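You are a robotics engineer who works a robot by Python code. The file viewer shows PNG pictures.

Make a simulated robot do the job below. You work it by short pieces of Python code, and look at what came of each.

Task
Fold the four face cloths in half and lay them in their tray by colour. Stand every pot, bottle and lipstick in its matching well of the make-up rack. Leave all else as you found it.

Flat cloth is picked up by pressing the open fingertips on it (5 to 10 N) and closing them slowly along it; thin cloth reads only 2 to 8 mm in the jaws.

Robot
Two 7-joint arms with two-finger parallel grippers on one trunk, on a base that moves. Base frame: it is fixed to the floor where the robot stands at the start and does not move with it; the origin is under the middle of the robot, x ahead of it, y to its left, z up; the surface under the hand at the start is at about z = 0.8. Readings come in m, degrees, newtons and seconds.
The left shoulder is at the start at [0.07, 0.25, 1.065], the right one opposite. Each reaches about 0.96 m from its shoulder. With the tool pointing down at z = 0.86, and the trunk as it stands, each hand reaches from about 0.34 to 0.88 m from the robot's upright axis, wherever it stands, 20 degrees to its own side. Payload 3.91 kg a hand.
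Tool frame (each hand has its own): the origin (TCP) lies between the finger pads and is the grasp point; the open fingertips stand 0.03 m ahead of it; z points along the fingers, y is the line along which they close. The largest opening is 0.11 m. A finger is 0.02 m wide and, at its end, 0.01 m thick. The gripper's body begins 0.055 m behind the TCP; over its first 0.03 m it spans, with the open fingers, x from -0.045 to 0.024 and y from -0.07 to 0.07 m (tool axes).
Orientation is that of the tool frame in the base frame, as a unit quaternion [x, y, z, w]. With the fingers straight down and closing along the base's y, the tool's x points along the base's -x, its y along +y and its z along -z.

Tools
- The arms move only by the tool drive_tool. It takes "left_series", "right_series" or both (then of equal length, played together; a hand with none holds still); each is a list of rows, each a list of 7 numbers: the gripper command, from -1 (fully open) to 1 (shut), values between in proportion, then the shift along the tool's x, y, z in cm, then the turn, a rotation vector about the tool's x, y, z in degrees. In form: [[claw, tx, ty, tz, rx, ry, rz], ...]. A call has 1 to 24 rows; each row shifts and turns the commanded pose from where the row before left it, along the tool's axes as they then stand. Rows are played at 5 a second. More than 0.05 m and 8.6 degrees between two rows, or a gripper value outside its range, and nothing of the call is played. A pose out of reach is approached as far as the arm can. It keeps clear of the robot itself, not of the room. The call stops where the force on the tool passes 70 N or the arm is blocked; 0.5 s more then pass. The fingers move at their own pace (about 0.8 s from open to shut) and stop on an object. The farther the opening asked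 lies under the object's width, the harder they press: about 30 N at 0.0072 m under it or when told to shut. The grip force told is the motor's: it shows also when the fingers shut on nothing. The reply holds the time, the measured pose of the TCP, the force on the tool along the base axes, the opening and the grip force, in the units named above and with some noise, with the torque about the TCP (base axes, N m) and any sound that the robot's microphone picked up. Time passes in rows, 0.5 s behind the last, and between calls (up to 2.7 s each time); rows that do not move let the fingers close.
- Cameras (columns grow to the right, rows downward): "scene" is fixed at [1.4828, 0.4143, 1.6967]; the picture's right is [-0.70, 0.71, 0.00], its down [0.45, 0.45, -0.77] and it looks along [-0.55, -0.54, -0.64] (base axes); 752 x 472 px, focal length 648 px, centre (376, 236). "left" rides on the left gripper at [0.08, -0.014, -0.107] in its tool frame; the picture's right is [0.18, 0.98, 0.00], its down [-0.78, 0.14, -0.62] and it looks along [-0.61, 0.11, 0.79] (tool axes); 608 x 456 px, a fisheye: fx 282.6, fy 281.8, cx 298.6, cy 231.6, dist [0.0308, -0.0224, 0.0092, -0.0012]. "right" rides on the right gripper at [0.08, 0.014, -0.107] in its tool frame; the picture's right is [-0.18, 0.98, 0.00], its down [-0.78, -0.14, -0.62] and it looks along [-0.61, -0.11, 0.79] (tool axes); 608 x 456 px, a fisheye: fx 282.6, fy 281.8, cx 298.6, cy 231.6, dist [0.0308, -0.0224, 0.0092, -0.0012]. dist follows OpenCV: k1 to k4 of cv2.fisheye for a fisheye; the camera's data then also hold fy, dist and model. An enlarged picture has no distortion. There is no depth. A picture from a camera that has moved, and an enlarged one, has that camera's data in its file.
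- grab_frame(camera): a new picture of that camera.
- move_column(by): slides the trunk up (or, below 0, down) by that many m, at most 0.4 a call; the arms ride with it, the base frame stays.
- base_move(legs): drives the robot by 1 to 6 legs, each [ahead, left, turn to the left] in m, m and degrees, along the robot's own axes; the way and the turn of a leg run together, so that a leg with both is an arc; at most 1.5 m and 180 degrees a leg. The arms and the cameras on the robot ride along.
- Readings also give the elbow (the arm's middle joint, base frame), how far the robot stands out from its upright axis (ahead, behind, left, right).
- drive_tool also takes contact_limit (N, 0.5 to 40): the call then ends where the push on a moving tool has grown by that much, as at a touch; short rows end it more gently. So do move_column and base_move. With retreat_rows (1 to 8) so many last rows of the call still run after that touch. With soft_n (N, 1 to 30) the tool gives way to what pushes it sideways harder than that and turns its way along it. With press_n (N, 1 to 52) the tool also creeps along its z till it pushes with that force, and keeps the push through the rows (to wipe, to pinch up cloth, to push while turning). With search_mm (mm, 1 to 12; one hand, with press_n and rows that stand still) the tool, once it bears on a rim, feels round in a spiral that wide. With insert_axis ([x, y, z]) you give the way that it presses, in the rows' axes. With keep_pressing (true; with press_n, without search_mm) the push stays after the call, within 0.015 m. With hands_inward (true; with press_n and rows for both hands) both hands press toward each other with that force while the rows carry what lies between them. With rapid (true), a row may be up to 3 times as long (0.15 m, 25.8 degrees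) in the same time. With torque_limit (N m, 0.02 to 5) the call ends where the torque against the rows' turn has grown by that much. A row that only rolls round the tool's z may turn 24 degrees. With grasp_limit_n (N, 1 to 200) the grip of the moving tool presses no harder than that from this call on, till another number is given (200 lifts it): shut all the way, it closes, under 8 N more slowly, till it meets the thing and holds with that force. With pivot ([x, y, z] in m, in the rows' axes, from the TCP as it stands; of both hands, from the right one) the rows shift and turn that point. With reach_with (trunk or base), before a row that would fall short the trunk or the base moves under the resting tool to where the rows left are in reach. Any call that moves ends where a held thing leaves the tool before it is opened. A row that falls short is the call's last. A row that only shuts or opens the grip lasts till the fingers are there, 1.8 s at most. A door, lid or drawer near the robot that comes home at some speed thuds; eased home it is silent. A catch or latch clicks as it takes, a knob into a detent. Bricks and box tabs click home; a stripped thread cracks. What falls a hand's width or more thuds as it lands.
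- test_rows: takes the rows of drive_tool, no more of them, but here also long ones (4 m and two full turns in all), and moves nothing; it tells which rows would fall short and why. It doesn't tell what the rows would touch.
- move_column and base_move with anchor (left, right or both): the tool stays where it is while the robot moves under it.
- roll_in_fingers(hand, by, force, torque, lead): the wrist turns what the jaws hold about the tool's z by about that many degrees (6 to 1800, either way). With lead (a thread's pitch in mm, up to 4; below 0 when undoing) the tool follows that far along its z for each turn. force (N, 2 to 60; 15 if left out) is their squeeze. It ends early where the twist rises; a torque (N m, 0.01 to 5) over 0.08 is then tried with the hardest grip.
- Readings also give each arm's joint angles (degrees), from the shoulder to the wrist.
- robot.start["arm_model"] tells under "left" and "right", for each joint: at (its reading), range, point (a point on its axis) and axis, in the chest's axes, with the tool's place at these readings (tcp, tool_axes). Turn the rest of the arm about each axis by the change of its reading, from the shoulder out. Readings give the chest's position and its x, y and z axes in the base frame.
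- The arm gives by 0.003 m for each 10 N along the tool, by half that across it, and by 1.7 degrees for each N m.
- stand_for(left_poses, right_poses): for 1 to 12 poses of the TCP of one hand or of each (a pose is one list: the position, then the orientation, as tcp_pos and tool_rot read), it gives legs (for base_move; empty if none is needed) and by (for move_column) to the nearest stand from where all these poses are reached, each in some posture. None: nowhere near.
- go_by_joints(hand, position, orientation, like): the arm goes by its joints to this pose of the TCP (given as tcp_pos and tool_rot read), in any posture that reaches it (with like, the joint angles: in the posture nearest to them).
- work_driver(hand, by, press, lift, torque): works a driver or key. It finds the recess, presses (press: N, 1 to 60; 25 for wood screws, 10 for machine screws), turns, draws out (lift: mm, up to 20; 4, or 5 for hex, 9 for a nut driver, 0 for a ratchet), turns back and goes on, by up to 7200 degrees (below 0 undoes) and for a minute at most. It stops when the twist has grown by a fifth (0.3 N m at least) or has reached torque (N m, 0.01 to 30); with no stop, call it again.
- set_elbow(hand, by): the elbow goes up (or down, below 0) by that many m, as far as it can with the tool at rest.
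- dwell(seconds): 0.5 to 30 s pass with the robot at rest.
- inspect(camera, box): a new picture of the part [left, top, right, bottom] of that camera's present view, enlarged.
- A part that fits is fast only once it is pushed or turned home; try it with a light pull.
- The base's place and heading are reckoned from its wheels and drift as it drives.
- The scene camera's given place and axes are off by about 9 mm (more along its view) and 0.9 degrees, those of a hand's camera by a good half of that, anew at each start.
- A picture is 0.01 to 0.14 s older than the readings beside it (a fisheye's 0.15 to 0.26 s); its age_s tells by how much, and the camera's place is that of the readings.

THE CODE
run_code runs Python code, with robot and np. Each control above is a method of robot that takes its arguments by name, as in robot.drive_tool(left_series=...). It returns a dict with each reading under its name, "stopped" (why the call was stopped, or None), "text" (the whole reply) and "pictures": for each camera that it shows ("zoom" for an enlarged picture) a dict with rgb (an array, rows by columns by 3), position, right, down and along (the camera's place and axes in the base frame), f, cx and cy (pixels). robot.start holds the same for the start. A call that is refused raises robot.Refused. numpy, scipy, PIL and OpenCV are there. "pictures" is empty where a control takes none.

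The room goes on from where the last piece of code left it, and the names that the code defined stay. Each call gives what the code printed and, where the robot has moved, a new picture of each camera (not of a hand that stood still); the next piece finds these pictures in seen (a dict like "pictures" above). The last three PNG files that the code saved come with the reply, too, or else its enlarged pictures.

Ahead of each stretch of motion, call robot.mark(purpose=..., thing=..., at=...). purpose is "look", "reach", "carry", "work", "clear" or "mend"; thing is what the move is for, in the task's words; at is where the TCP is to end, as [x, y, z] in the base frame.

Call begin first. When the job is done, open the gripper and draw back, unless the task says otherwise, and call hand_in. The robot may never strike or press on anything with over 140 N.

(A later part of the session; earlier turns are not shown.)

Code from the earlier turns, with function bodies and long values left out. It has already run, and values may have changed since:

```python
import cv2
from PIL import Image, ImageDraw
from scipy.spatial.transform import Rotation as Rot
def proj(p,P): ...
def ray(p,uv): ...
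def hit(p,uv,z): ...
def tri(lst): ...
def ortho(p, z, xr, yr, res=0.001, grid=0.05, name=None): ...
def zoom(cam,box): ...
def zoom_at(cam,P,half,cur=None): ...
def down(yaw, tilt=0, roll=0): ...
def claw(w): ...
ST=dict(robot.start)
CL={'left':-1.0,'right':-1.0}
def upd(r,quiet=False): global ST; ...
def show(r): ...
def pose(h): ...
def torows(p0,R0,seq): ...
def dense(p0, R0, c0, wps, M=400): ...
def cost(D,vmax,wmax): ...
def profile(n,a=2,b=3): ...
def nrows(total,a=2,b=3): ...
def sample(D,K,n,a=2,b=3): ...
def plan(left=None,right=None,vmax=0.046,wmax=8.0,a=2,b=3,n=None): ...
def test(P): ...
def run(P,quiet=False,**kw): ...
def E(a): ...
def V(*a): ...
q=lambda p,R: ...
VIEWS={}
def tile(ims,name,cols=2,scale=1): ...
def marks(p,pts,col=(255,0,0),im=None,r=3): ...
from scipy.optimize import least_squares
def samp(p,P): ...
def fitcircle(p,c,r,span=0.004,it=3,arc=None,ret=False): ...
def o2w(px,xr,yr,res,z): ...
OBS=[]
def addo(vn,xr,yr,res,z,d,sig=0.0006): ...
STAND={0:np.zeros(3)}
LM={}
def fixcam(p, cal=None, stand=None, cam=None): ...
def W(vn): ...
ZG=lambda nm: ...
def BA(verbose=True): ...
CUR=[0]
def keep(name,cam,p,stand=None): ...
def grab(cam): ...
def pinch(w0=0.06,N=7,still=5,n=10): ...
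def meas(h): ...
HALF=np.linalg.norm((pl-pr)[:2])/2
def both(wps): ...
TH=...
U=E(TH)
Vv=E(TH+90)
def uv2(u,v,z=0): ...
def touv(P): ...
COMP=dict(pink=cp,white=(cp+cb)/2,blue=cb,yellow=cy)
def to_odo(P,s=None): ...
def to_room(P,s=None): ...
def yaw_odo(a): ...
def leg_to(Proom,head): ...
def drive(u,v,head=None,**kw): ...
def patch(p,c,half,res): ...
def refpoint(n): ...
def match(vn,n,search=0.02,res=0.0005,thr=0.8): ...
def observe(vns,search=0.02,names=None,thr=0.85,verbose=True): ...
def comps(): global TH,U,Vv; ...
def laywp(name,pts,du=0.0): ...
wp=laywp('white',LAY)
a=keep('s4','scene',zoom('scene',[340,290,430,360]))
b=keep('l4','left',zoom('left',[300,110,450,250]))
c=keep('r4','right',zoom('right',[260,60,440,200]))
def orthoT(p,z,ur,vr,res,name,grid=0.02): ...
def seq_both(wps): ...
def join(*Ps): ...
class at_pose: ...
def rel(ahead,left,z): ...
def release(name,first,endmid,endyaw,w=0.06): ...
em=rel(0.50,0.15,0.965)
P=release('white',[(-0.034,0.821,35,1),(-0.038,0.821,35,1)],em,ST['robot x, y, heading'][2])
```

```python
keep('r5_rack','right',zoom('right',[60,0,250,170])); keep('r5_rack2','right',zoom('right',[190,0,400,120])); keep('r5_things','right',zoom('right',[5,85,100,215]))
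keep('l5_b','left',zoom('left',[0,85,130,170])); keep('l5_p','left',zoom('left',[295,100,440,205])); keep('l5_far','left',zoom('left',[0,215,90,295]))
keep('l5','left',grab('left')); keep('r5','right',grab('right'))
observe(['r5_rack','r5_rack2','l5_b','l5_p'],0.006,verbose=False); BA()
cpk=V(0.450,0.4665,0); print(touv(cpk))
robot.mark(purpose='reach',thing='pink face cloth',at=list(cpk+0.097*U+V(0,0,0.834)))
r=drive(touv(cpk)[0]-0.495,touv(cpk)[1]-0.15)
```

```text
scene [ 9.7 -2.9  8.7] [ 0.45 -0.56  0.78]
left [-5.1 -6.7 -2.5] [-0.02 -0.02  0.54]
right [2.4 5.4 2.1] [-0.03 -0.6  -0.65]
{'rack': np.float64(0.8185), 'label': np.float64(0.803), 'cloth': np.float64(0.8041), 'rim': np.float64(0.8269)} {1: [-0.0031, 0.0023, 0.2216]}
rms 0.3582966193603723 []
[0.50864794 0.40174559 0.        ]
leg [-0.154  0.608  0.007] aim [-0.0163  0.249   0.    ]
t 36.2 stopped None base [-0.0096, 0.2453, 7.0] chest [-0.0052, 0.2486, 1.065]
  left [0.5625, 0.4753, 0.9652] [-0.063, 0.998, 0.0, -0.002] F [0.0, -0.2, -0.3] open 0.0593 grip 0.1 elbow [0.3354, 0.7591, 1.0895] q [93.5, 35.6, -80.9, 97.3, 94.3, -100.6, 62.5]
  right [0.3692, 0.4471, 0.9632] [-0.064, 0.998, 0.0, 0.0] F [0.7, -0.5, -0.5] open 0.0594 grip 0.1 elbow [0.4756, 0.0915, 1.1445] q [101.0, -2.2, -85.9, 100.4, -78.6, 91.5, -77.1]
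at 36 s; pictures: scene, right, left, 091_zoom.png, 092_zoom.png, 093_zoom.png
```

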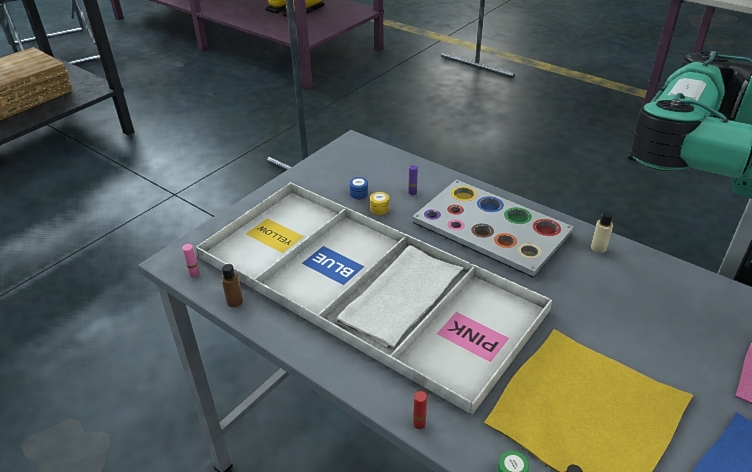

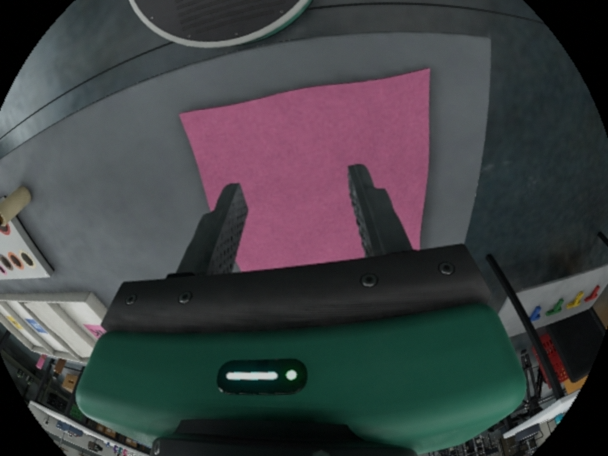

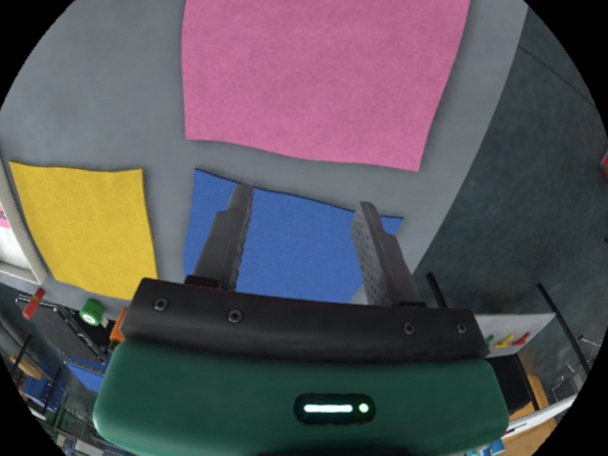

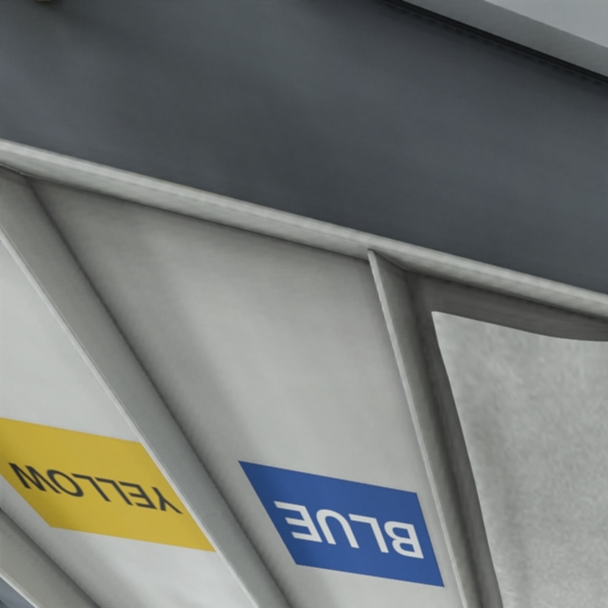

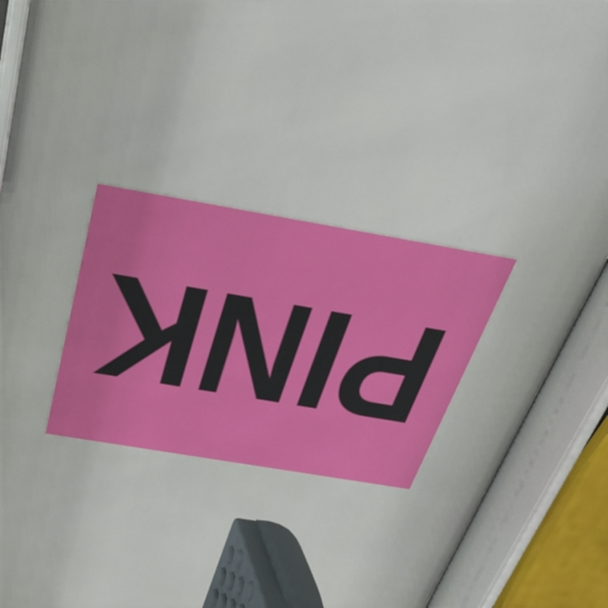

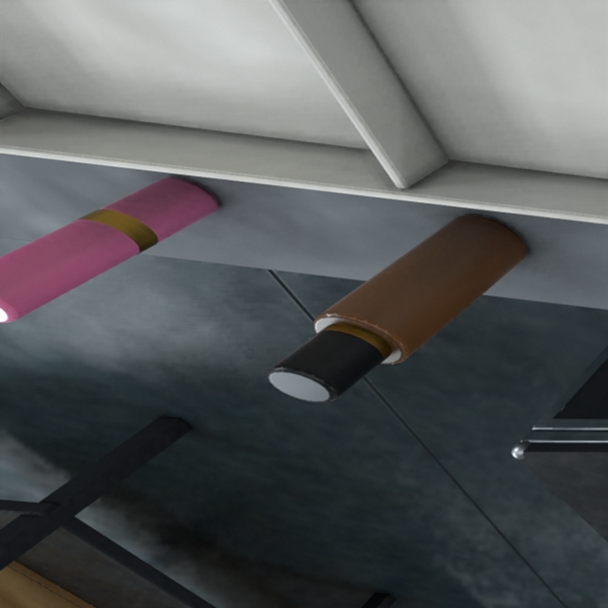

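```python
def cloth_fit(c0,a0,tag):
    # works in the odometry frame; returns centre, yaw
    res=0.0005; g=np.arange(-0.16,0.16,res); A,B=np.meshgrid(-g,-g,indexing='ij'); e1,e2=E(a0),E(a0+90)
    Pw=V(c0[0],c0[1],0.804)+A[...,None]*e1+B[...,None]*e2; ims=[]; M={}
    for cam in ('left','right'):
        p=fixcam(keep(cam[0]+tag,cam,grab(cam))); I=samp(p,Pw); ok=~np.isnan(I[...,0]); I=np.nan_to_num(I).clip(0,255).astype(np.uint8)
        hsv=cv2.cvtColor(cv2.GaussianBlur(I,(0,0),1),cv2.COLOR_RGB2LAB).astype(float)
        sel=(np.abs(B)<0.1)&((np.abs(A-0.06)<0.01) if cam=='left' else (np.abs(A+0.10)<0.01))&ok
        ref=np.median(hsv[sel][:,1:],axis=0)-128; s=((hsv[...,1:]-128)@ref)/(ref@ref)
        m=((s>0.5)&(np.linalg.norm(hsv[...,1:]-128-s[...,None]*ref,axis=2)<0.45*np.linalg.norm(ref))&ok).astype(np.uint8)
        M[cam]=m; cs,_=cv2.findContours(m,cv2.RETR_LIST,cv2.CHAIN_APPROX_NONE); ims.append(cv2.drawContours(I.copy(),cs,-1,(0,255,0),1))
    def span(m,a):
        i=np.argmin(np.abs(-g-a)); j=np.where(m[i]&(np.abs(g)<0.14))[0]; return -g[j.min()],-g[j.max()]
    fa=[(a,)+span(M['left'],a) for a in (0.06,0.07,0.08,0.09,0.10,0.11)]; ne=[(a,)+span(M['right'],a) for a in (-0.06,-0.07,-0.08,-0.09,-0.10,-0.11)]
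    print('far',np.round(fa,4).tolist()); print('near',np.round(ne,4).tolist())
    bf=np.mean([(l+r)/2 for a,l,r in fa]); bn=np.mean([(l+r)/2 for a,l,r in ne])
    cols=np.where(np.abs(g)<0.1)[0]
    af=np.median([-g[np.where(M['left'][:,j])[0].min()] for j in cols if M['left'][:,j].any()]); an=np.median([-g[np.where(M['right'][:,j])[0].max()] for j in cols if M['right'][:,j].any()])
    print('ends',af,an,'mid',bf,bn)
    c=V(c0[0],c0[1],0)+(af+an)/2*e1+(bf+bn)/2*e2; a=a0+np.degrees(np.arctan2(bf-bn,0.17))
    tile(ims,'a.png'); return c,a
cc,ac=cloth_fit(to_odo(cpk),yaw_odo(8.1),'6'); print(cc,ac,to_room(cc))
```

```text
far [[0.06, 0.1205, -0.1255], [0.07, 0.1205, -0.1245], [0.08, 0.121, -0.1235], [0.09, 0.1215, -0.1225], [0.1, 0.1225, -0.122], [0.11, 0.1235, -0.122]]
near [[-0.06, 0.1255, -0.121], [-0.07, 0.125, -0.1205], [-0.08, 0.125, -0.12], [-0.09, 0.1255, -0.1195], [-0.1, 0.1255, -0.12], [-0.11, 0.126, -0.1205]]
ends 0.12749999999999997 -0.11900000000000024 mid -0.0008750000000001396 0.0025833333333331967
[0.45895315 0.46385838 0.        ] 6.712982277055732 [0.45408725 0.46794448 0.        ]
at 36 s; pictures: a.png
```

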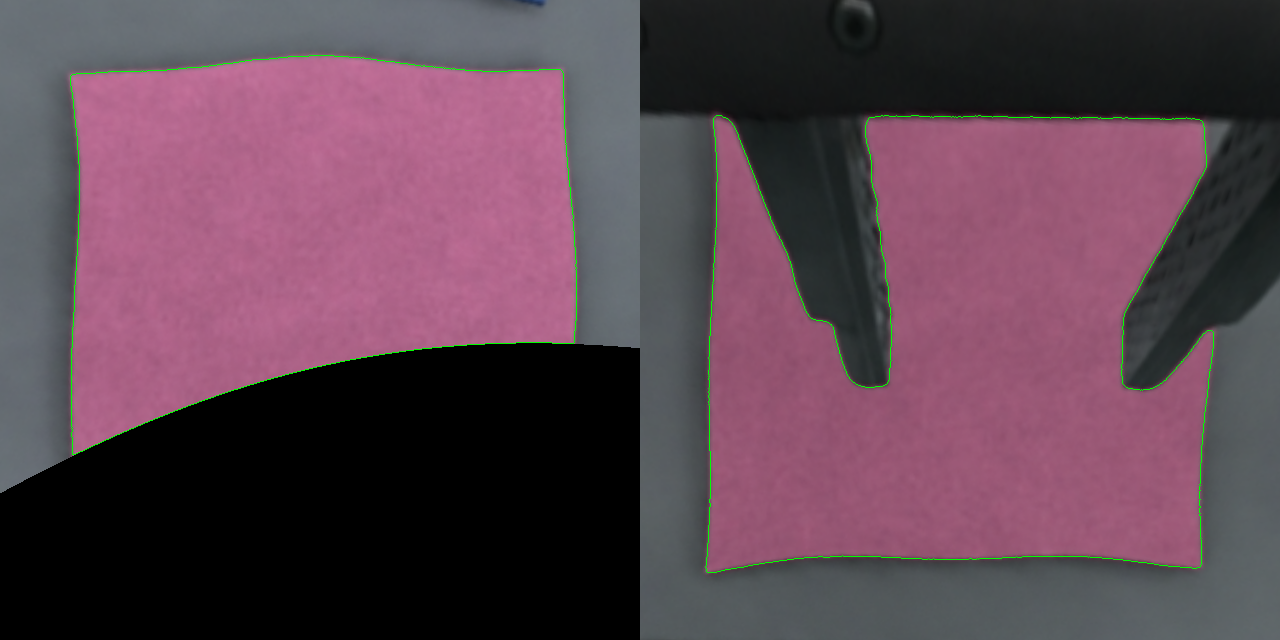

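```python
def pick_cloth(name,c,a,carry_rel,HS=0.098):
    global HALF
    HALF=HS; th=name+' face cloth'
    robot.mark(purpose='reach',thing=th,at=list(c+HS*E(a)+V(0,0,0.834)))
    r=run(plan(**both([(c+V(0,0,0.875),a,0,claw(0.06)),(c+V(0,0,0.839),a,0,None)]),a=1,b=3))
    if r['stopped']: return r
    robot.mark(purpose='work',thing=th,at=list(c+HS*E(a)+V(0,0,0.834)))
    r=pinch(still=4,n=9)
    if r['stopped'] or not all(0.003<ST[h+'_opening']<0.014 for h in ('left','right')): print('CHECK'); return r
    pl,_=pose('left'); pr,_=pose('right'); mid=(pl+pr)/2; HALF=np.linalg.norm((pl-pr)[:2])/2; a0=np.degrees(np.arctan2(*(pl-pr)[[1,0]]))
    print('half',HALF,'offset of hands from the cloth centre',(mid-c)@E(a),(mid-c)@E(a+90))
    em=rel(*carry_rel); hd=ST['robot x, y, heading'][2]; d=em-mid; d[2]=0
    robot.mark(purpose='work',thing=th,at=list(em+HALF*E(hd)))
    return run(plan(**both([(mid+V(0,0,0.06),a0,0,1),(mid+0.1*d+V(0,0,0.122),a0,0,1),(em,hd,0,1)]),vmax=0.035,a=3,b=3))
r=pick_cloth('pink',cc,ac+0.6,(0.61,0.15,0.995))
```

```text
t 37.7 stopped None base [-0.0095, 0.2452, 7.0] chest [-0.0048, 0.2488, 1.0605]
  left [0.5585, 0.4744, 0.8385] [-0.062, 0.998, 0.0, -0.002] F [0.4, -1.4, 0.4] open 0.0593 grip 0.0 elbow [0.3276, 0.7682, 1.0316] q [84.7, 37.1, -87.0, 99.8, 85.7, -90.4, 62.8]
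  right [0.3624, 0.4504, 0.8415] [-0.064, 0.998, 0.0, 0.0] F [0.6, -0.8, 0.9] open 0.0594 grip 0.1 elbow [0.4804, 0.1002, 1.0762] q [92.3, -3.6, -95.9, 101.9, -89.1, 83.5, -74.8]
  >> left joints allow a turn about the tool's z of: [230.0, -110.0] | right joints allow a turn about the tool's z of: [250.0, -90.0]
t 47.1 stopped None base [-0.0095, 0.2452, 7.0] chest [-0.0069, 0.247, 1.0603]
  left [0.5588, 0.4755, 0.8335] [-0.061, 0.998, 0.002, 0.003] F [-1.5, 0.2, 7.8] open 0.0055 grip 21.5 elbow [0.3285, 0.7668, 1.0317] q [84.1, 37.0, -87.2, 99.8, 84.7, -90.0, 62.7]
  right [0.3617, 0.4509, 0.8341] [-0.064, 0.998, -0.002, 0.0] F [0.4, -0.4, 7.5] open 0.0071 grip 4.0 elbow [0.4803, 0.1039, 1.0725] q [91.7, -4.0, -96.7, 101.4, -89.8, 83.2, -75.0]
  >> left joints allow a turn about the tool's z of: [230.0, -110.0] | right joints allow a turn about the tool's z of: [240.0, -90.0]
half 0.09931461372829276 offset of hands from the cloth centre 0.001202500555183181 -0.0008181039202558296
t 49.7 stopped None base [-0.0096, 0.2452, 7.0] chest [-0.0052, 0.2481, 1.0614]
  left [0.6761, 0.4817, 0.9921] [-0.065, 0.998, -0.003, -0.003] F [-0.6, -0.7, -1.0] open 0.0051 grip 20.3 elbow [0.3764, 0.6912, 1.105] q [96.2, 24.1, -81.3, 69.6, 91.7, -102.4, 46.7]
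  right [0.4805, 0.4538, 0.9902] [-0.06, 0.998, 0.003, 0.0] F [0.0, -0.1, 0.6] open 0.0044 grip 29.9 elbow [0.4747, 0.0839, 1.144] q [101.4, -1.3, -85.0, 83.6, -79.4, 95.4, -94.0]
  >> left joints allow a turn about the tool's z of: [210.0, -120.0] | right joints allow a turn about the tool's z of: [290.0, -70.0]
at 50 s; pictures: scene, right, left
```

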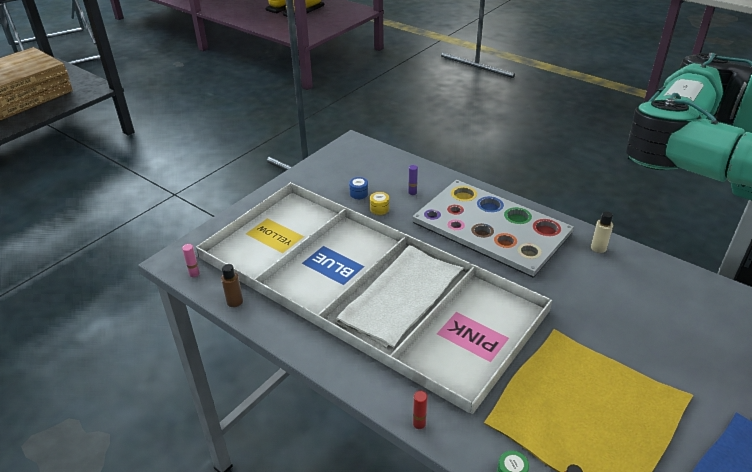

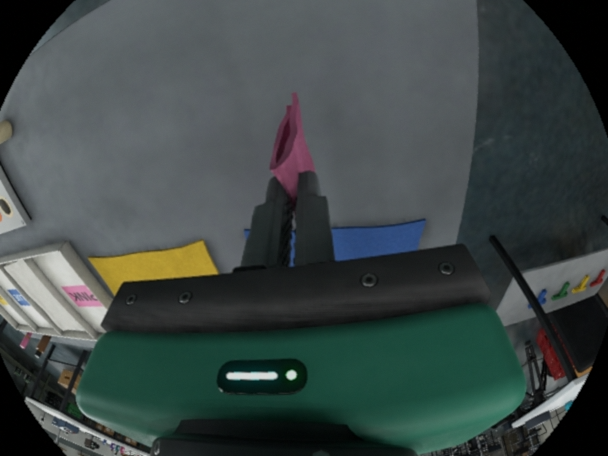

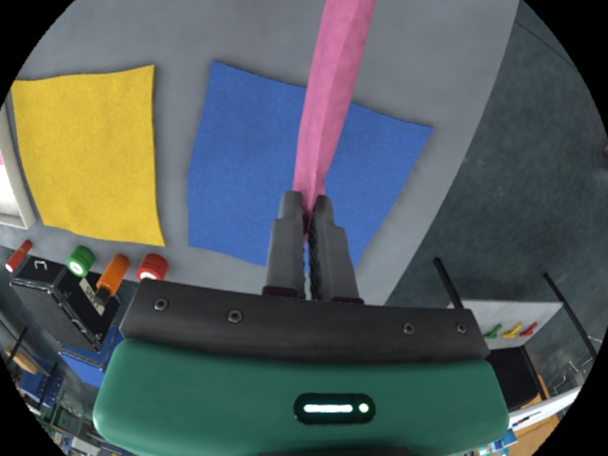

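```python
keep('l7_far','left',zoom('left',[0,225,185,320])); a=keep('r7_c','right',zoom('right',[240,75,350,215]))
robot.mark(purpose='carry',thing='pink face cloth',at=list(to_odo(COMP['pink']+0.105*Vv+HALF*U)*V(1,1,0)+V(0,0,0.992)))
r=drive(0.168,touv(COMP['pink'])[1]+0.105-0.15)
def autoviews(tag,cams=('left','right'),groups=None):
    out=[]
    G=groups or {'Lp':[n for n in LM if n.startswith('Lp')],'Lb':[n for n in LM if n.startswith('Lb')],'Ly':[n for n in LM if n.startswith('Ly')],
       'ra':['w_red','w_green','w_cream','w_orange','w_brown'],'rb':['w_blue','w_yellow','w_pinkl','w_purplel','w_redl']}
    for cam in cams:
        keep(cam[0]+tag,cam,grab(cam)); p=W(cam[0]+tag)
        for g,ns in G.items():
            pts=[LM[n]+V(dx,dy,0) for n in ns if np.hypot(*(LM[n]-p['position'])[:2])<2.2*(p['position'][2]-0.81) for dx in (-.03,.03) for dy in (-.03,.03)]
            if not pts: continue
            uv=proj(p,np.array(pts)); uv=uv[(uv[:,0]>0)&(uv[:,0]<608)&(uv[:,1]>0)&(uv[:,1]<300)]
            if len(uv)<4: continue
            b=np.r_[np.maximum(uv.min(0)-4,0),np.minimum(uv.max(0)+4,[608,456])]
            if min(b[2]-b[0],b[3]-b[1])<20: continue
            keep(cam[0]+tag+'_'+g,cam,zoom(cam,b)); out.append(cam[0]+tag+'_'+g)
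    return out
def solve_stand(vns):
    ob=[o for o in OBS if o[0] in vns and isinstance(o[1],str)]; s0=STAND[CUR[0]].copy()
    def res(s): return np.concatenate([(proj(fixcam(VIEWS[v],stand=s),LM[n])-uv)/sg for v,n,uv,sg in ob]+[(s-s0)/V(0.03,0.03,0.012)])
    f=least_squares(res,s0,loss='soft_l1',x_scale=0.001); STAND[CUR[0]]=f.x
    print('stand',CUR[0],np.round([f.x[0],f.x[1],np.degrees(f.x[2])],4),'n',len(ob),'rms',np.sqrt(np.mean(f.fun**2)).round(2))
def reloc(tag,cams=('left','right'),search=0.02,verbose=False):
    vns=autoviews(tag,cams); observe(vns,search,verbose=verbose); solve_stand(vns); observe(vns,0.004,verbose=True); solve_stand(vns); return vns
vns=reloc('8'); tile([a['rgb']],'a.png')
```

```text
leg [ 0.15  -0.429  0.507] aim [ 0.1935 -0.1613  0.    ]
t 54.4 stopped None base [0.1911, -0.1633, 7.4] chest [0.1981, -0.1599, 1.0605]
  left [0.8773, 0.0803, 0.9915] [-0.071, 0.997, -0.002, -0.004] F [0.0, 0.9, -0.6] open 0.0051 grip 21.2 elbow [0.5797, 0.2884, 1.1055] q [96.2, 24.1, -81.3, 69.5, 91.7, -102.4, 46.6]
  right [0.6809, 0.0507, 0.9906] [-0.064, 0.998, 0.003, 0.0] F [0.7, -0.4, -1.0] open 0.0044 grip 30.2 elbow [0.6789, -0.3204, 1.1424] q [101.4, -1.2, -85.0, 83.6, -79.4, 95.4, -93.9]
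stand 3 [-0.0064  0.006   0.1432] n 21 rms 0.87
l8_Lp [('Lp_FL', [0.6, -0.2], 0.98), ('Lp_FR', [0.6, -0.1], 0.97), ('Lp_NL', [0.5, -0.4], 0.97)]
l8_Lb []
r8_Lp [('Lp_FR', [-0.5, -0.5], 0.97), ('Lp_NR', [-0.5, -0.5], 0.95)]
r8_Lb [('Lb_FR', [-0.9, 1.1], 0.99), ('Lb_NR', [-0.8, 1.0], 0.99)]
r8_Ly [('Lb_FR', [-0.8, 0.9], 0.99), ('Lb_NR', [-0.8, 0.9], 0.99)]
r8_ra [('w_cream', [-0.1, -0.4], 0.97), ('w_orange', [-0.1, -0.2], 0.99), ('w_brown', [-0.0, -0.0], 0.99), ('w_pinkl', [-0.1, 0.1], 0.97), ('w_purplel', [0.0, 0.3], 0.99), ('w_redl', [0.1, 0.2], 0.99)]
r8_rb [('w_cream', [-0.1, -0.4], 0.96), ('w_orange', [-0.1, -0.2], 0.99), ('w_brown', [-0.0, -0.0], 0.99), ('w_pinkl', [-0.1, 0.2], 0.97), ('w_purplel', [0.1, 0.3], 0.99), ('w_redl', [0.1, 0.3], 0.99)]
stand 3 [-0.0063  0.006   0.1407] n 21 rms 0.87
at 55 s; pictures: scene, right, left, a.png
```

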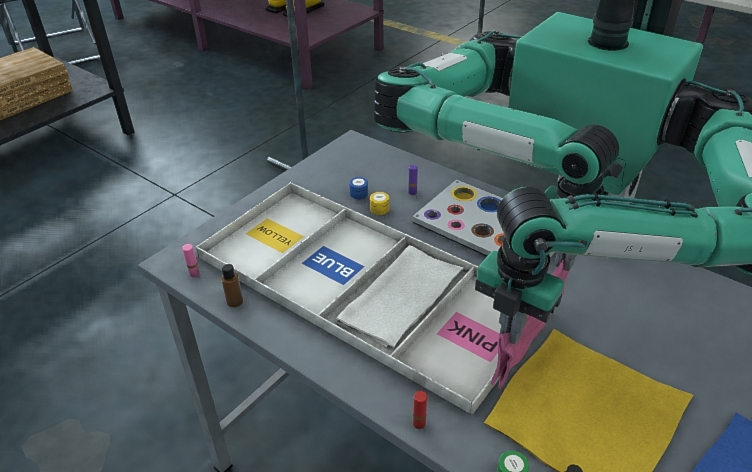

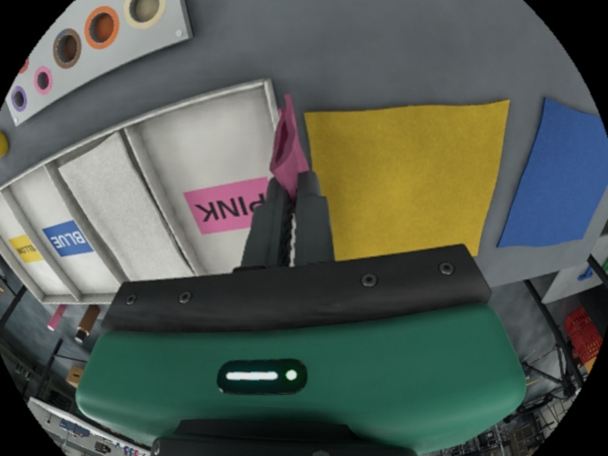

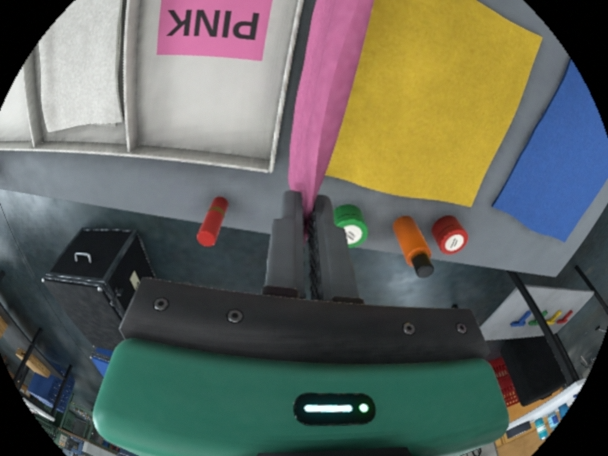

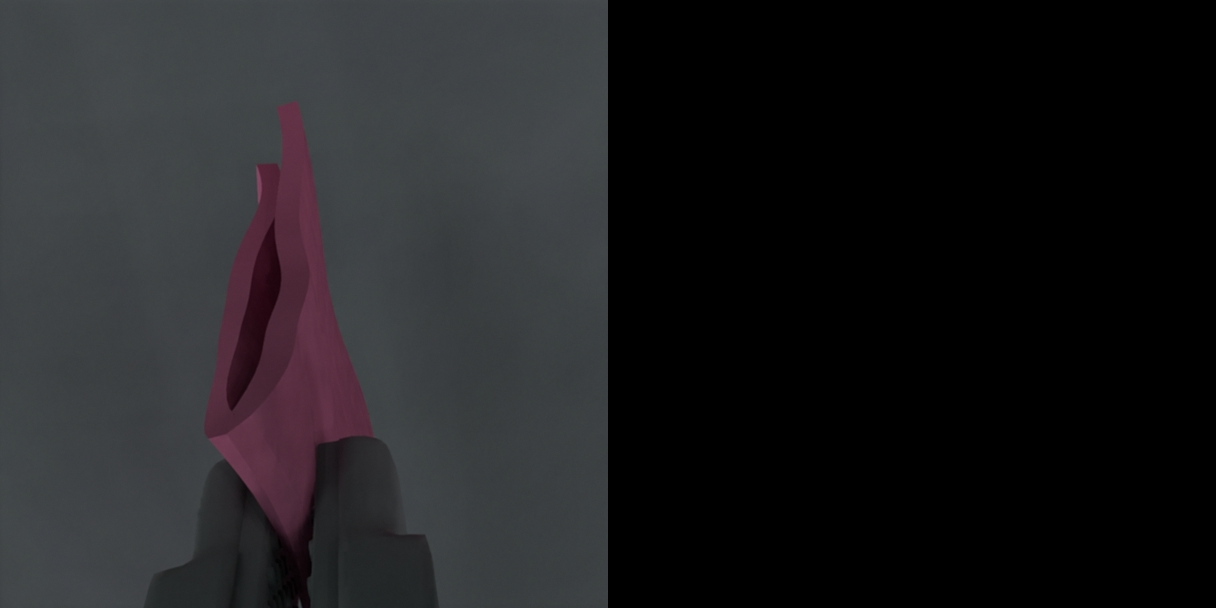

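```python
keep('l8_far','left',zoom('left',[325,195,480,285])); keep('l8_red','left',zoom('left',[180,185,245,255]))
LAY=[(0.092,0.925,0,1),(0.063,0.897,5,1),(0.013,0.857,20,1),(-0.040,0.821,35,1)]
def lay(name,du=0.0,go=True):
    wp=laywp(name,LAY,du); P=plan(**both(wp),vmax=0.018,wmax=4.5,a=1,b=2); t=test(P)
    if not go or 'every row' not in t['text']: return
    robot.mark(purpose='carry',thing=name+' face cloth',at=list(wp[-1][0]+HALF*U))
    return run(P)
def lookcomp(name,tag):
    s=fixcam(grab('scene')); c=COMP[name]; uv=proj(s,np.array([c+a*U+b*Vv for a in (-.15,.15) for b in (-.09,.09)]))
    keep(tag,'scene',zoom('scene',np.r_[uv.min(0)-5,uv.max(0)+5])); Image.fromarray(VIEWS[tag]['rgb']).save('a.png')
    v=touv(c)[1]; orthoT(W(tag),0.813,(0.6,0.95),(v-0.12,v+0.12),0.0005,'b.png')
r=lay('pink',0.001); lookcomp('pink','s9')
```

```text
15 rows: every row is in reach
t 60.4 stopped None base [0.1911, -0.1632, 7.4] chest [0.1986, -0.1616, 1.0612]
  left [0.9033, -0.0823, 0.8446] [-0.063, 0.952, 0.3, -0.02] F [-0.5, -0.3, 0.4] open 0.0048 grip 20.0 elbow [0.6306, 0.0423, 1.0491] q [88.7, -12.4, -100.7, 37.8, 74.2, -109.0, 47.5]
  right [0.7062, -0.1061, 0.8452] [-0.062, 0.952, 0.3, -0.02] F [0.0, 0.4, 0.1] open 0.0044 grip 30.2 elbow [0.649, -0.5789, 0.9827] q [75.7, 36.5, -81.9, 112.2, -91.0, 60.3, -107.7]
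  >> left joints allow a turn about the tool's z of: [220.0, -130.0] | right joints allow a turn about the tool's z of: [100.0, -60.0]
at 60 s; pictures: scene, right, left, a.png, b.png
```

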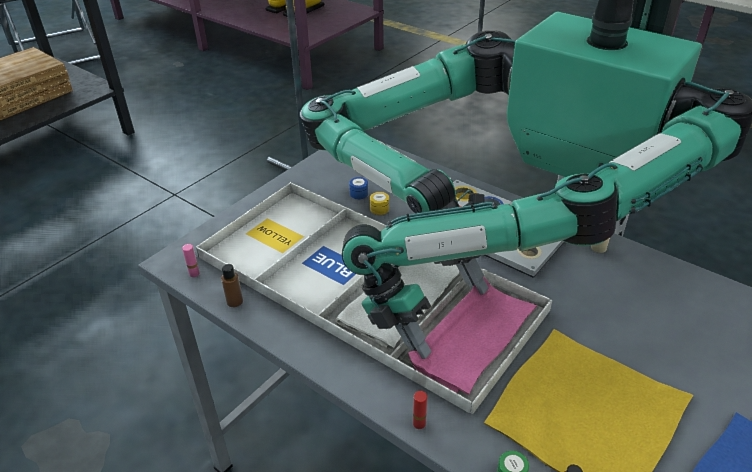

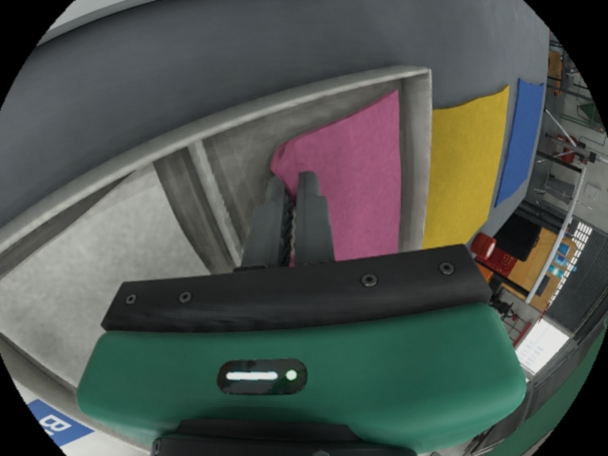

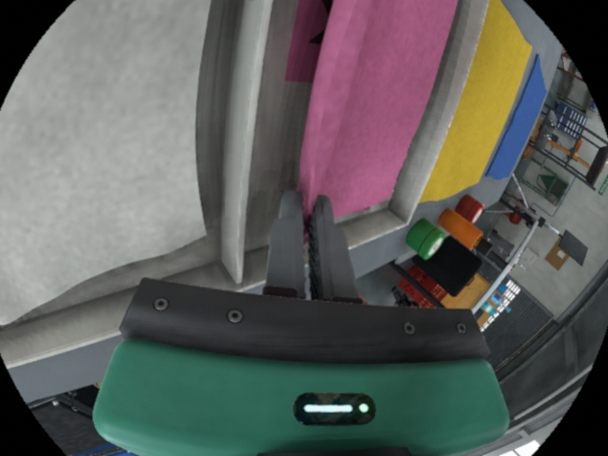

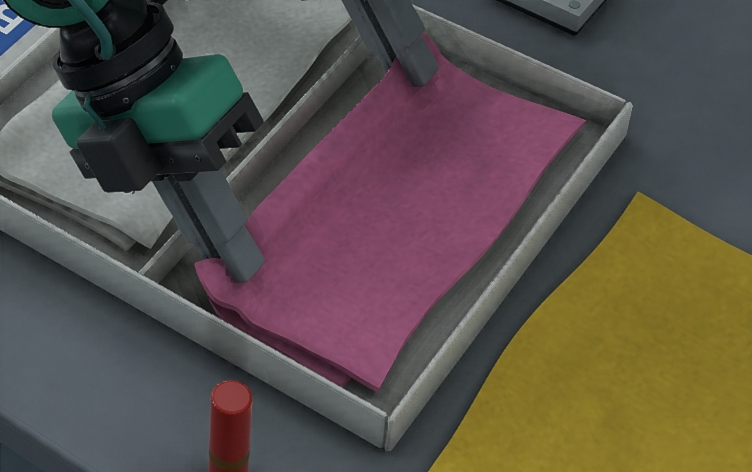

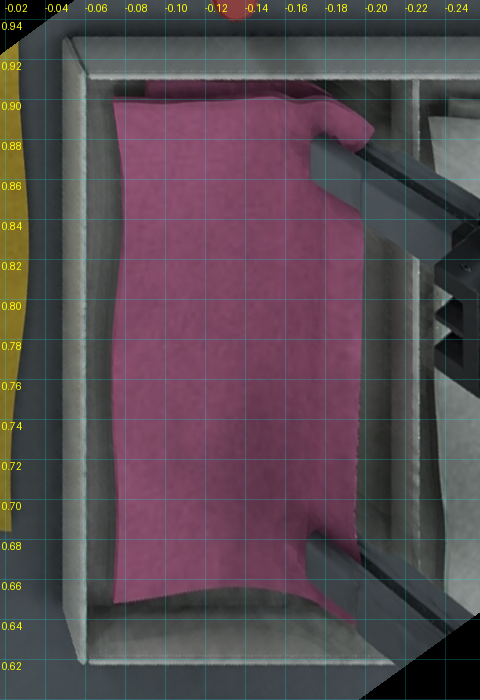

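```python
def release(name,endmid,endyaw,w=0.06,dv=-0.040,du=0.0):
    co=claw(0.022)
    wp=laywp(name,[(dv,0.821,35,claw(0.012)),(dv,0.822,35,co),(dv-0.003,0.827,35,co)],du)
    P1=seq_both(wp); B=both(wp[-1:])
    w2=laywp(name,[(dv-0.015,0.846,33,co),(dv-0.02,0.885,24,None)],du)+[(endmid,endyaw,0,claw(w))]
    with at_pose(left=B['left'][0],right=B['right'][0]): P2=plan(**both(w2),vmax=0.04,wmax=7,a=3,b=2)
    return join(P1,P2)
cbl=V(0.747,0.5005,0); print(touv(cbl))
em=rel(0.615,0.14,0.965)
P=release('pink',em,ST['robot x, y, heading'][2]-6.0,du=0.001); t=test(P)
assert 'every row' in t['text']
robot.mark(purpose='clear',thing='pink face cloth',at=list(em+HALF*U))
r=run(P)
assert not r['stopped']
robot.mark(purpose='reach',thing='blue face cloth',at=list(to_odo(cbl+0.098*E(1.5))+V(0,0,0.834)))
r=drive(touv(cbl)[0]-0.62,touv(cbl)[1]-0.145)
lookcomp('pink','s10')
```

```text
[0.8075224  0.39549568 0.        ]
13 rows: every row is in reach
t 64.2 stopped None base [0.1911, -0.1631, 7.4] chest [0.1992, -0.1594, 1.0634]
  left [0.8808, 0.0571, 0.9645] [-0.013, 1.0, -0.001, 0.0] F [0.1, -0.4, 0.0] open 0.0601 grip 0.1 elbow [0.5845, 0.28, 1.087] q [93.2, 22.0, -80.5, 70.0, 88.9, -100.7, 41.9]
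  right [0.6865, 0.0481, 0.9655] [-0.013, 1.0, 0.002, -0.001] F [-0.5, -0.2, 0.9] open 0.0603 grip 0.2 elbow [0.6842, -0.3244, 1.1287] q [99.5, -0.5, -87.0, 84.8, -81.0, 93.4, -88.1]
  >> left joints allow a turn about the tool's z of: [210.0, -130.0] | right joints allow a turn about the tool's z of: [280.0, -80.0]
leg [0.024 0.431 0.188] aim [0.1591 0.267  0.    ]
t 67.2 stopped None base [0.1642, 0.2636, 7.5] chest [0.1681, 0.2652, 1.0634]
  left [0.8504, 0.4801, 0.9647] [-0.012, 1.0, -0.002, 0.0] F [0.5, -1.0, 0.5] open 0.0601 grip 0.1 elbow [0.5557, 0.7017, 1.0872] q [93.2, 22.0, -80.5, 70.1, 88.9, -100.7, 41.9]
  right [0.6563, 0.4725, 0.9654] [-0.013, 1.0, 0.0, 0.0] F [0.8, -0.2, -0.4] open 0.0603 grip 0.0 elbow [0.6569, 0.0975, 1.1326] q [99.5, -0.6, -87.1, 84.7, -80.9, 93.5, -88.1]
at 67 s; pictures: scene, right, left, a.png, b.png
```

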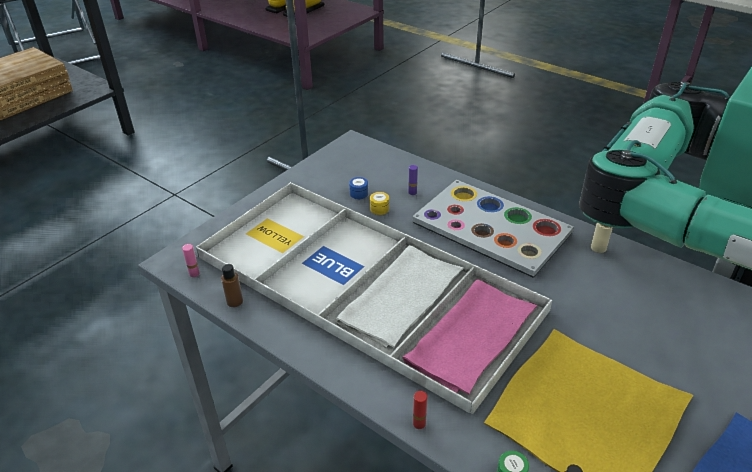

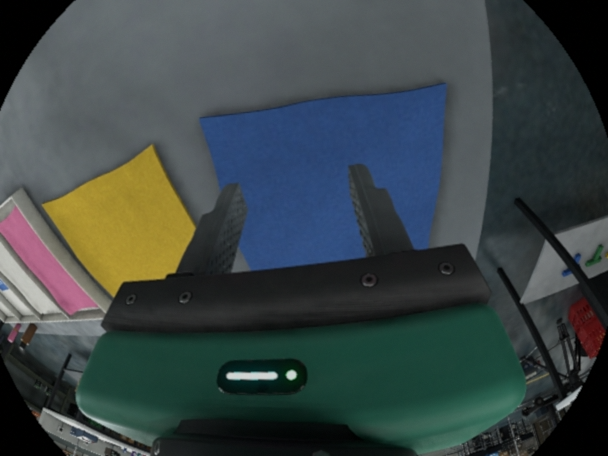

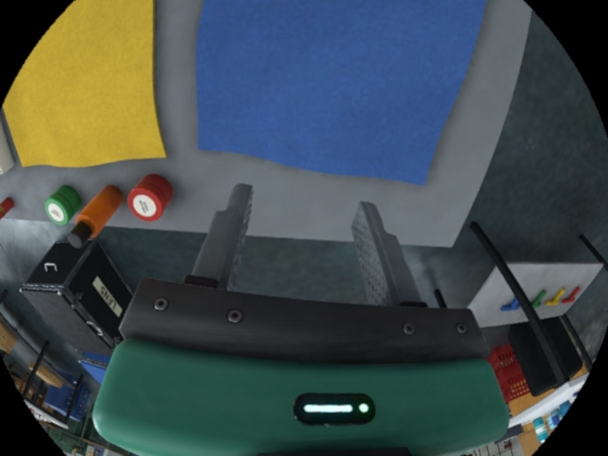

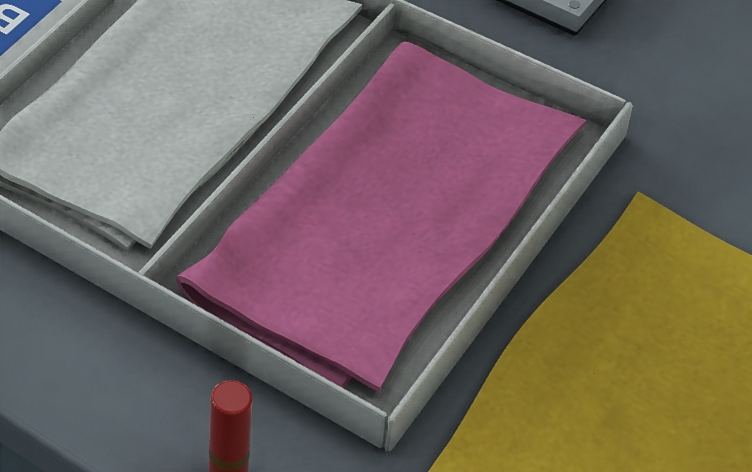

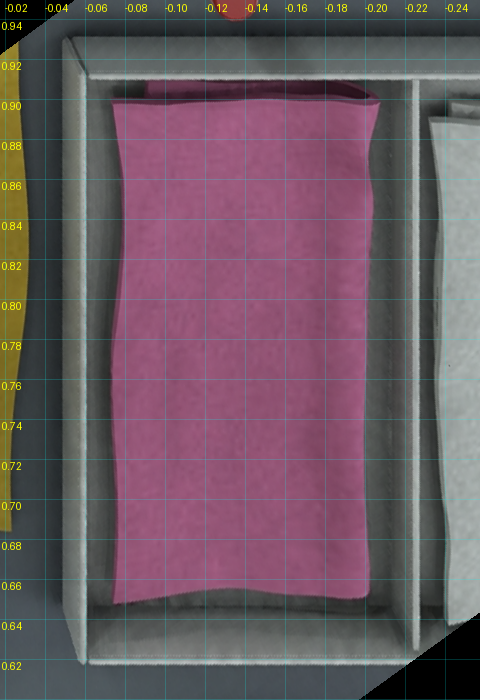

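```python
keep('l10_far','left',zoom('left',[30,160,185,260]))
cc,ac=cloth_fit(to_odo(cbl),yaw_odo(1.5),'10'); print(cc,ac,to_room(cc))
```

```text
far [[0.06, 0.122, -0.1225], [0.07, 0.122, -0.122], [0.08, 0.1225, -0.121], [0.09, 0.1235, -0.12], [0.1, 0.1245, -0.12], [0.11, 0.1255, -0.1195]]
near [[-0.06, 0.129, -0.1165], [-0.07, 0.129, -0.1165], [-0.08, 0.129, -0.1155], [-0.09, 0.129, -0.1155], [-0.1, 0.1295, -0.115], [-0.11, 0.1305, -0.1155]]
ends 0.12949999999999998 -0.11850000000000024 mid 0.0012499999999998623 0.006791666666666534
[0.75995778 0.49679358 0.        ] -0.5077439498050078 [0.75239286 0.50466343 0.        ]
at 67 s; pictures: a.png
```

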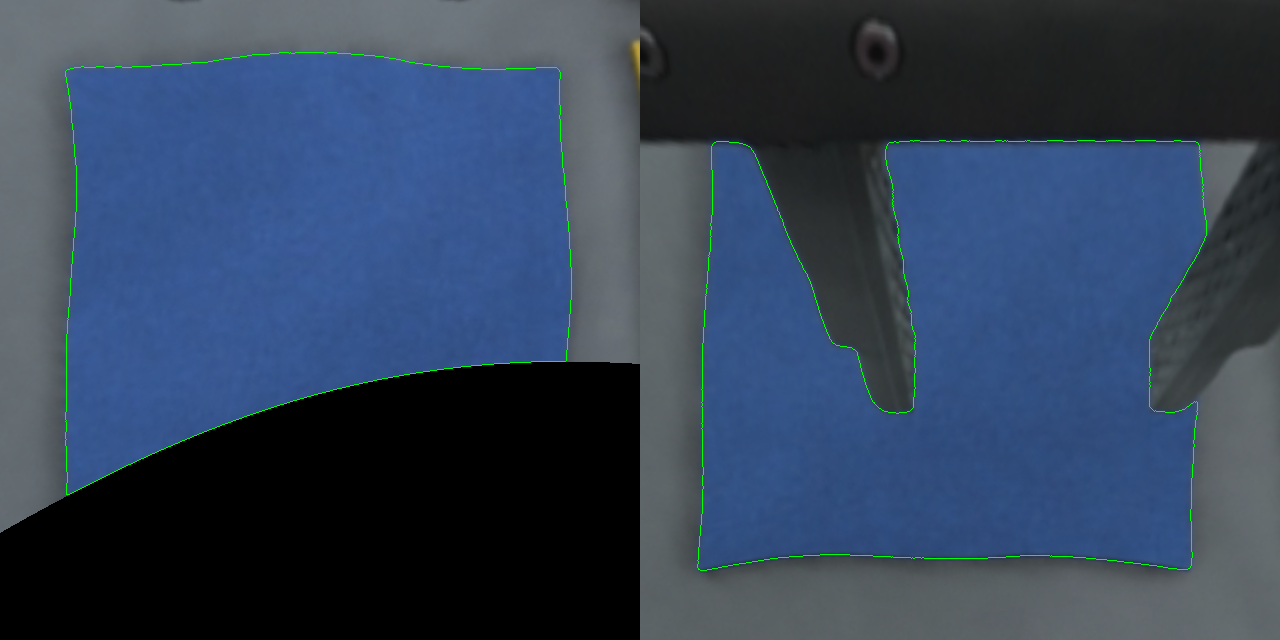

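```python
def carry_cfg(name,ub,vb,dh):
    d=COMP[name]+0.105*Vv-uv2(ub,vb); return (float(d@E(TH+dh)),float(d@E(TH+dh+90)),0.995),-dh
def pick_cloth(name,c,a,carry_rel,ryaw=0,HS=0.098):
    global HALF
    HALF=HS; th=name+' face cloth'
    robot.mark(purpose='reach',thing=th,at=list(c+HS*E(a)+V(0,0,0.834)))
    r=run(plan(**both([(c+V(0,0,0.875),a,0,claw(0.06)),(c+V(0,0,0.839),a,0,None)]),a=1,b=3))
    if r['stopped']: return r
    robot.mark(purpose='work',thing=th,at=list(c+HS*E(a)+V(0,0,0.834)))
    r=pinch(still=4,n=9)
    if r['stopped'] or not all(0.003<ST[h+'_opening']<0.014 for h in ('left','right')): print('CHECK'); return r
    pl,_=pose('left'); pr,_=pose('right'); mid=(pl+pr)/2; HALF=np.linalg.norm((pl-pr)[:2])/2; a0=np.degrees(np.arctan2(*(pl-pr)[[1,0]]))
    print('half',HALF,'offset of hands from the cloth centre',(mid-c)@E(a),(mid-c)@E(a+90))
    em=rel(*carry_rel); hd=ST['robot x, y, heading'][2]+ryaw; d=em-mid; d[2]=0
    robot.mark(purpose='work',thing=th,at=list(em+HALF*E(hd)))
    P=plan2([(mid+V(0,0,0.06),a0,0,1),(mid+0.1*d+V(0,0,0.122),a0+0.15*(hd-a0),0,1),(em,hd,0,1)],vmax=0.035,wmax=5,a=3,b=3)
    t=test(P)
    if 'every row' not in t['text']: return t
    return run(P)
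def plan2(wps,vmax=0.04,wmax=7,a=2,b=3):
    # both hands as one rigid pair
    pl,Rl=pose('left'); pr,Rr=pose('right'); mid=(pl+pr)/2; a0=np.degrees(np.arctan2(*(pl-pr)[[1,0]]))
    D=dense(mid,down(a0),CL['left'],[(m,down(y,0,ro),c) for m,y,ro,c in wps]); K=cost(D,vmax,wmax); S=sample(D,K,nrows(K[-1],a,b),a,b)
    return {h+'_series':torows(*pose(h),[(p+R.apply([-sg*HALF,0,0]),R,c) for p,R,c in S]) for h,sg in (('left',1),('right',-1))}
SB=(0.17,-0.44,-12); cfg,ry=carry_cfg('blue',*SB); print(cfg,ry)
r=pick_cloth('blue',cc+0.004*E(91),0.7,cfg,ry)
```

```text
(0.5784364133054726, 0.20102119840058558, 0.995) 12
t 69.2 stopped None base [0.1642, 0.2634, 7.4] chest [0.1684, 0.2646, 1.0657]
  left [0.8574, 0.503, 0.8382] [-0.006, 1.0, -0.002, 0.001] F [0.2, -0.1, -0.6] open 0.0601 grip 0.0 elbow [0.5518, 0.7143, 1.0254] q [83.3, 24.3, -83.5, 70.2, 82.9, -91.1, 38.7]
  right [0.6619, 0.4983, 0.8387] [-0.009, 1.0, 0.002, -0.001] F [0.2, -0.1, -0.7] open 0.0603 grip 0.3 elbow [0.6523, 0.1294, 1.0634] q [90.0, -4.6, -95.1, 80.3, -89.3, 84.8, -88.6]
  >> left joints allow a turn about the tool's z of: [210.0, -130.0] | right joints allow a turn about the tool's z of: [260.0, -80.0]
t 78.6 stopped None base [0.1642, 0.2634, 7.4] chest [0.1669, 0.2631, 1.0661]
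  left [0.8582, 0.5015, 0.8325] [-0.006, 1.0, -0.001, 0.001] F [0.2, 1.0, 7.6] open 0.0083 grip 12.6 elbow [0.549, 0.7131, 1.0212] q [82.7, 24.1, -83.2, 69.8, 82.2, -90.9, 38.4]
  right [0.6628, 0.4991, 0.8339] [-0.005, 1.0, 0.001, 0.001] F [0.8, -2.3, 7.0] open 0.007 grip 5.4 elbow [0.6529, 0.1299, 1.0602] q [89.5, -4.7, -95.5, 80.0, -89.8, 84.3, -88.2]
  >> left joints allow a turn about the tool's z of: [210.0, -130.0] | right joints allow a turn about the tool's z of: [260.0, -80.0]
half 0.0977073692205455 offset of hands from the cloth centre 0.0006059579987855497 -0.0005004067578704626
10 rows: every row is in reach
t 81.1 stopped None base [0.1642, 0.2634, 7.4] chest [0.1691, 0.2647, 1.0631]
  left [0.8032, 0.5699, 0.9929] [-0.168, 0.986, 0.003, -0.001] F [-0.3, -0.6, -0.2] open 0.0079 grip 10.3 elbow [0.5062, 0.7758, 1.089] q [93.4, 34.8, -76.7, 80.7, 89.9, -105.6, 57.9]
  right [0.6191, 0.5055, 0.992] [-0.171, 0.985, 0.0, -0.004] F [0.2, -0.4, 0.4] open 0.0064 grip 4.0 elbow [0.6415, 0.1364, 1.1403] q [101.1, -6.0, -84.0, 82.6, -79.4, 96.0, -102.4]
  >> left joints allow a turn about the tool's z of: [230.0, -110.0] | right joints allow a turn about the tool's z of: [290.0, -70.0]
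at 81 s; pictures: scene, right, left
```

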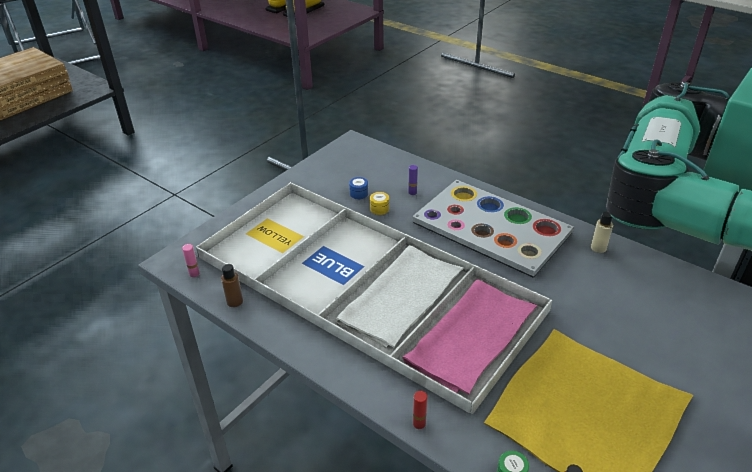

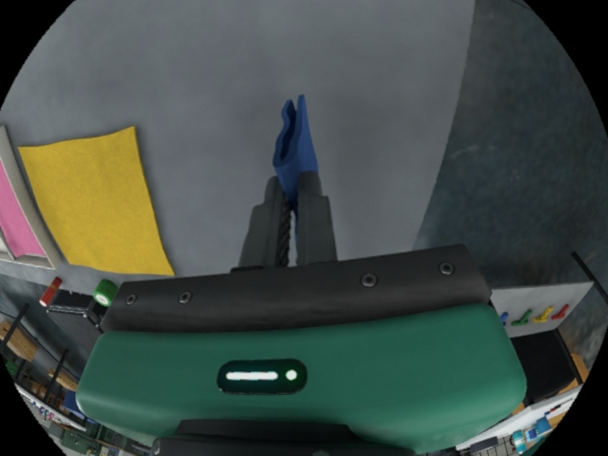

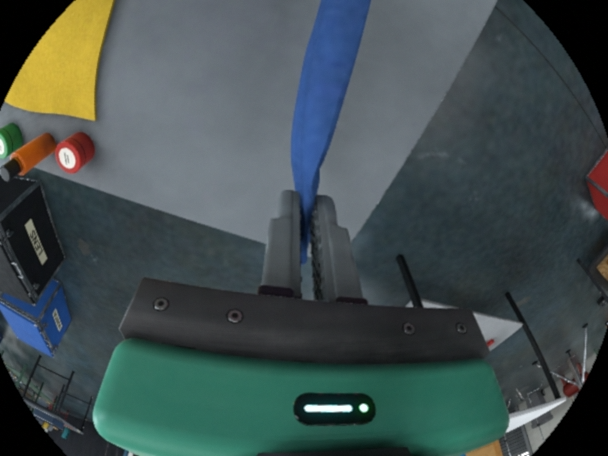

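```python
s=fixcam(grab('scene'))
def inrobot(p,x,y,h):
    R=Rot.from_euler('z',-h,degrees=True); q=dict(p); q['position']=R.apply(p['position']-V(x,y,0))
    for k in ('right','down','along'): q[k]=R.apply(p[k])
    return q
c0=inrobot(s,0.0007,-0.001,0.2); c1=inrobot(s,0.2144,-0.330,7.62); c3=inrobot(s,0.185,-0.157,7.54)
print('top right',tri([(c0,(627,24)),(c1,(443,18)),(c3,(516,41))]))
print('top left',tri([(c1,(557,57)),(c3,(648,87))]))
print('bottom right',tri([(c0,(621,148)),(c1,(452,135)),(c3,(521,163))]))
pc=W('s_cream'); print('cream base',touv(hit(pc,(1103-752,1305-944),0.802)))
```

```text
top right (array([ 0.17093437, -0.14604614,  1.17004587]), [0.003712123750585869, 0.004202113397448777, 0.00745187618537309])
top left (array([0.22384441, 0.14042972, 1.17084142]), [0.0065590641822809844, 0.006559064182280974])
bottom right (array([ 0.22766972, -0.0721541 ,  0.93278924]), [0.0010401125718258971, 0.0061375535819660045, 0.005410390024071485])
cream base [ 0.40757697 -0.04812805  0.802     ]
at 82 s; pictures: none, as the robot has not moved
```

```python
import os,glob
fs=sorted(glob.glob('**/*scene*',recursive=True)); print(fs)
```

```text
['o_scene.png', 'pics/000_scene.json', 'pics/000_scene.png', 'pics/001_scene.json', 'pics/001_scene.png', 'pics/021_scene.json', 'pics/021_scene.png', 'pics/040_scene.json', 'pics/040_scene.png', 'pics/049_scene.json', 'pics/049_scene.png', 'pics/052_scene.json', 'pics/052_scene.png', 'pics/062_scene.json', 'pics/062_scene.png', 'pics/064_scene.json', 'pics/064_scene.png', 'pics/076_scene.json', 'pics/076_scene.png', 'pics/079_scene.json', 'pics/079_scene.png', 'pics/087_scene.json', 'pics/087_scene.png', 'pics/097_scene.json', 'pics/097_scene.png', 'pics/103_scene.json', 'pics/103_scene.png', 'pics/116_scene.json', 'pics/116_scene.png',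 'pics/121_scene.json', 'pics/121_scene.png', 'pics/123_scene.json', 'pics/123_scene.png', 'pics/127_scene.json', 'pics/127_scene.png', 'pics/129_scene.json', 'pics/129_scene.png', 'pics/137_scene.json', 'pics/137_scene.png', 'pics/138_scene.json', 'pics/138_scene.png']
at 82 s; pictures: none, as the robot has not moved
```

```python
def crop(fn,b,k=3):
    im=np.array(Image.open(fn).convert('RGB'))[b[1]:b[3],b[0]:b[2]]
    im=cv2.resize(im,None,fx=k,fy=k,interpolation=cv2.INTER_CUBIC); return (255*(im/255.)**0.75).astype(np.uint8)
tile([crop('pics/079_scene.png',(420,0,640,220)),crop('pics/121_scene.png',(490,0,710,220)),crop('pics/052_scene.png',(532,0,752,220)),crop('pics/040_scene.png',(532,0,752,220))],'a.png')
```

```text
at 82 s; pictures: a.png
```

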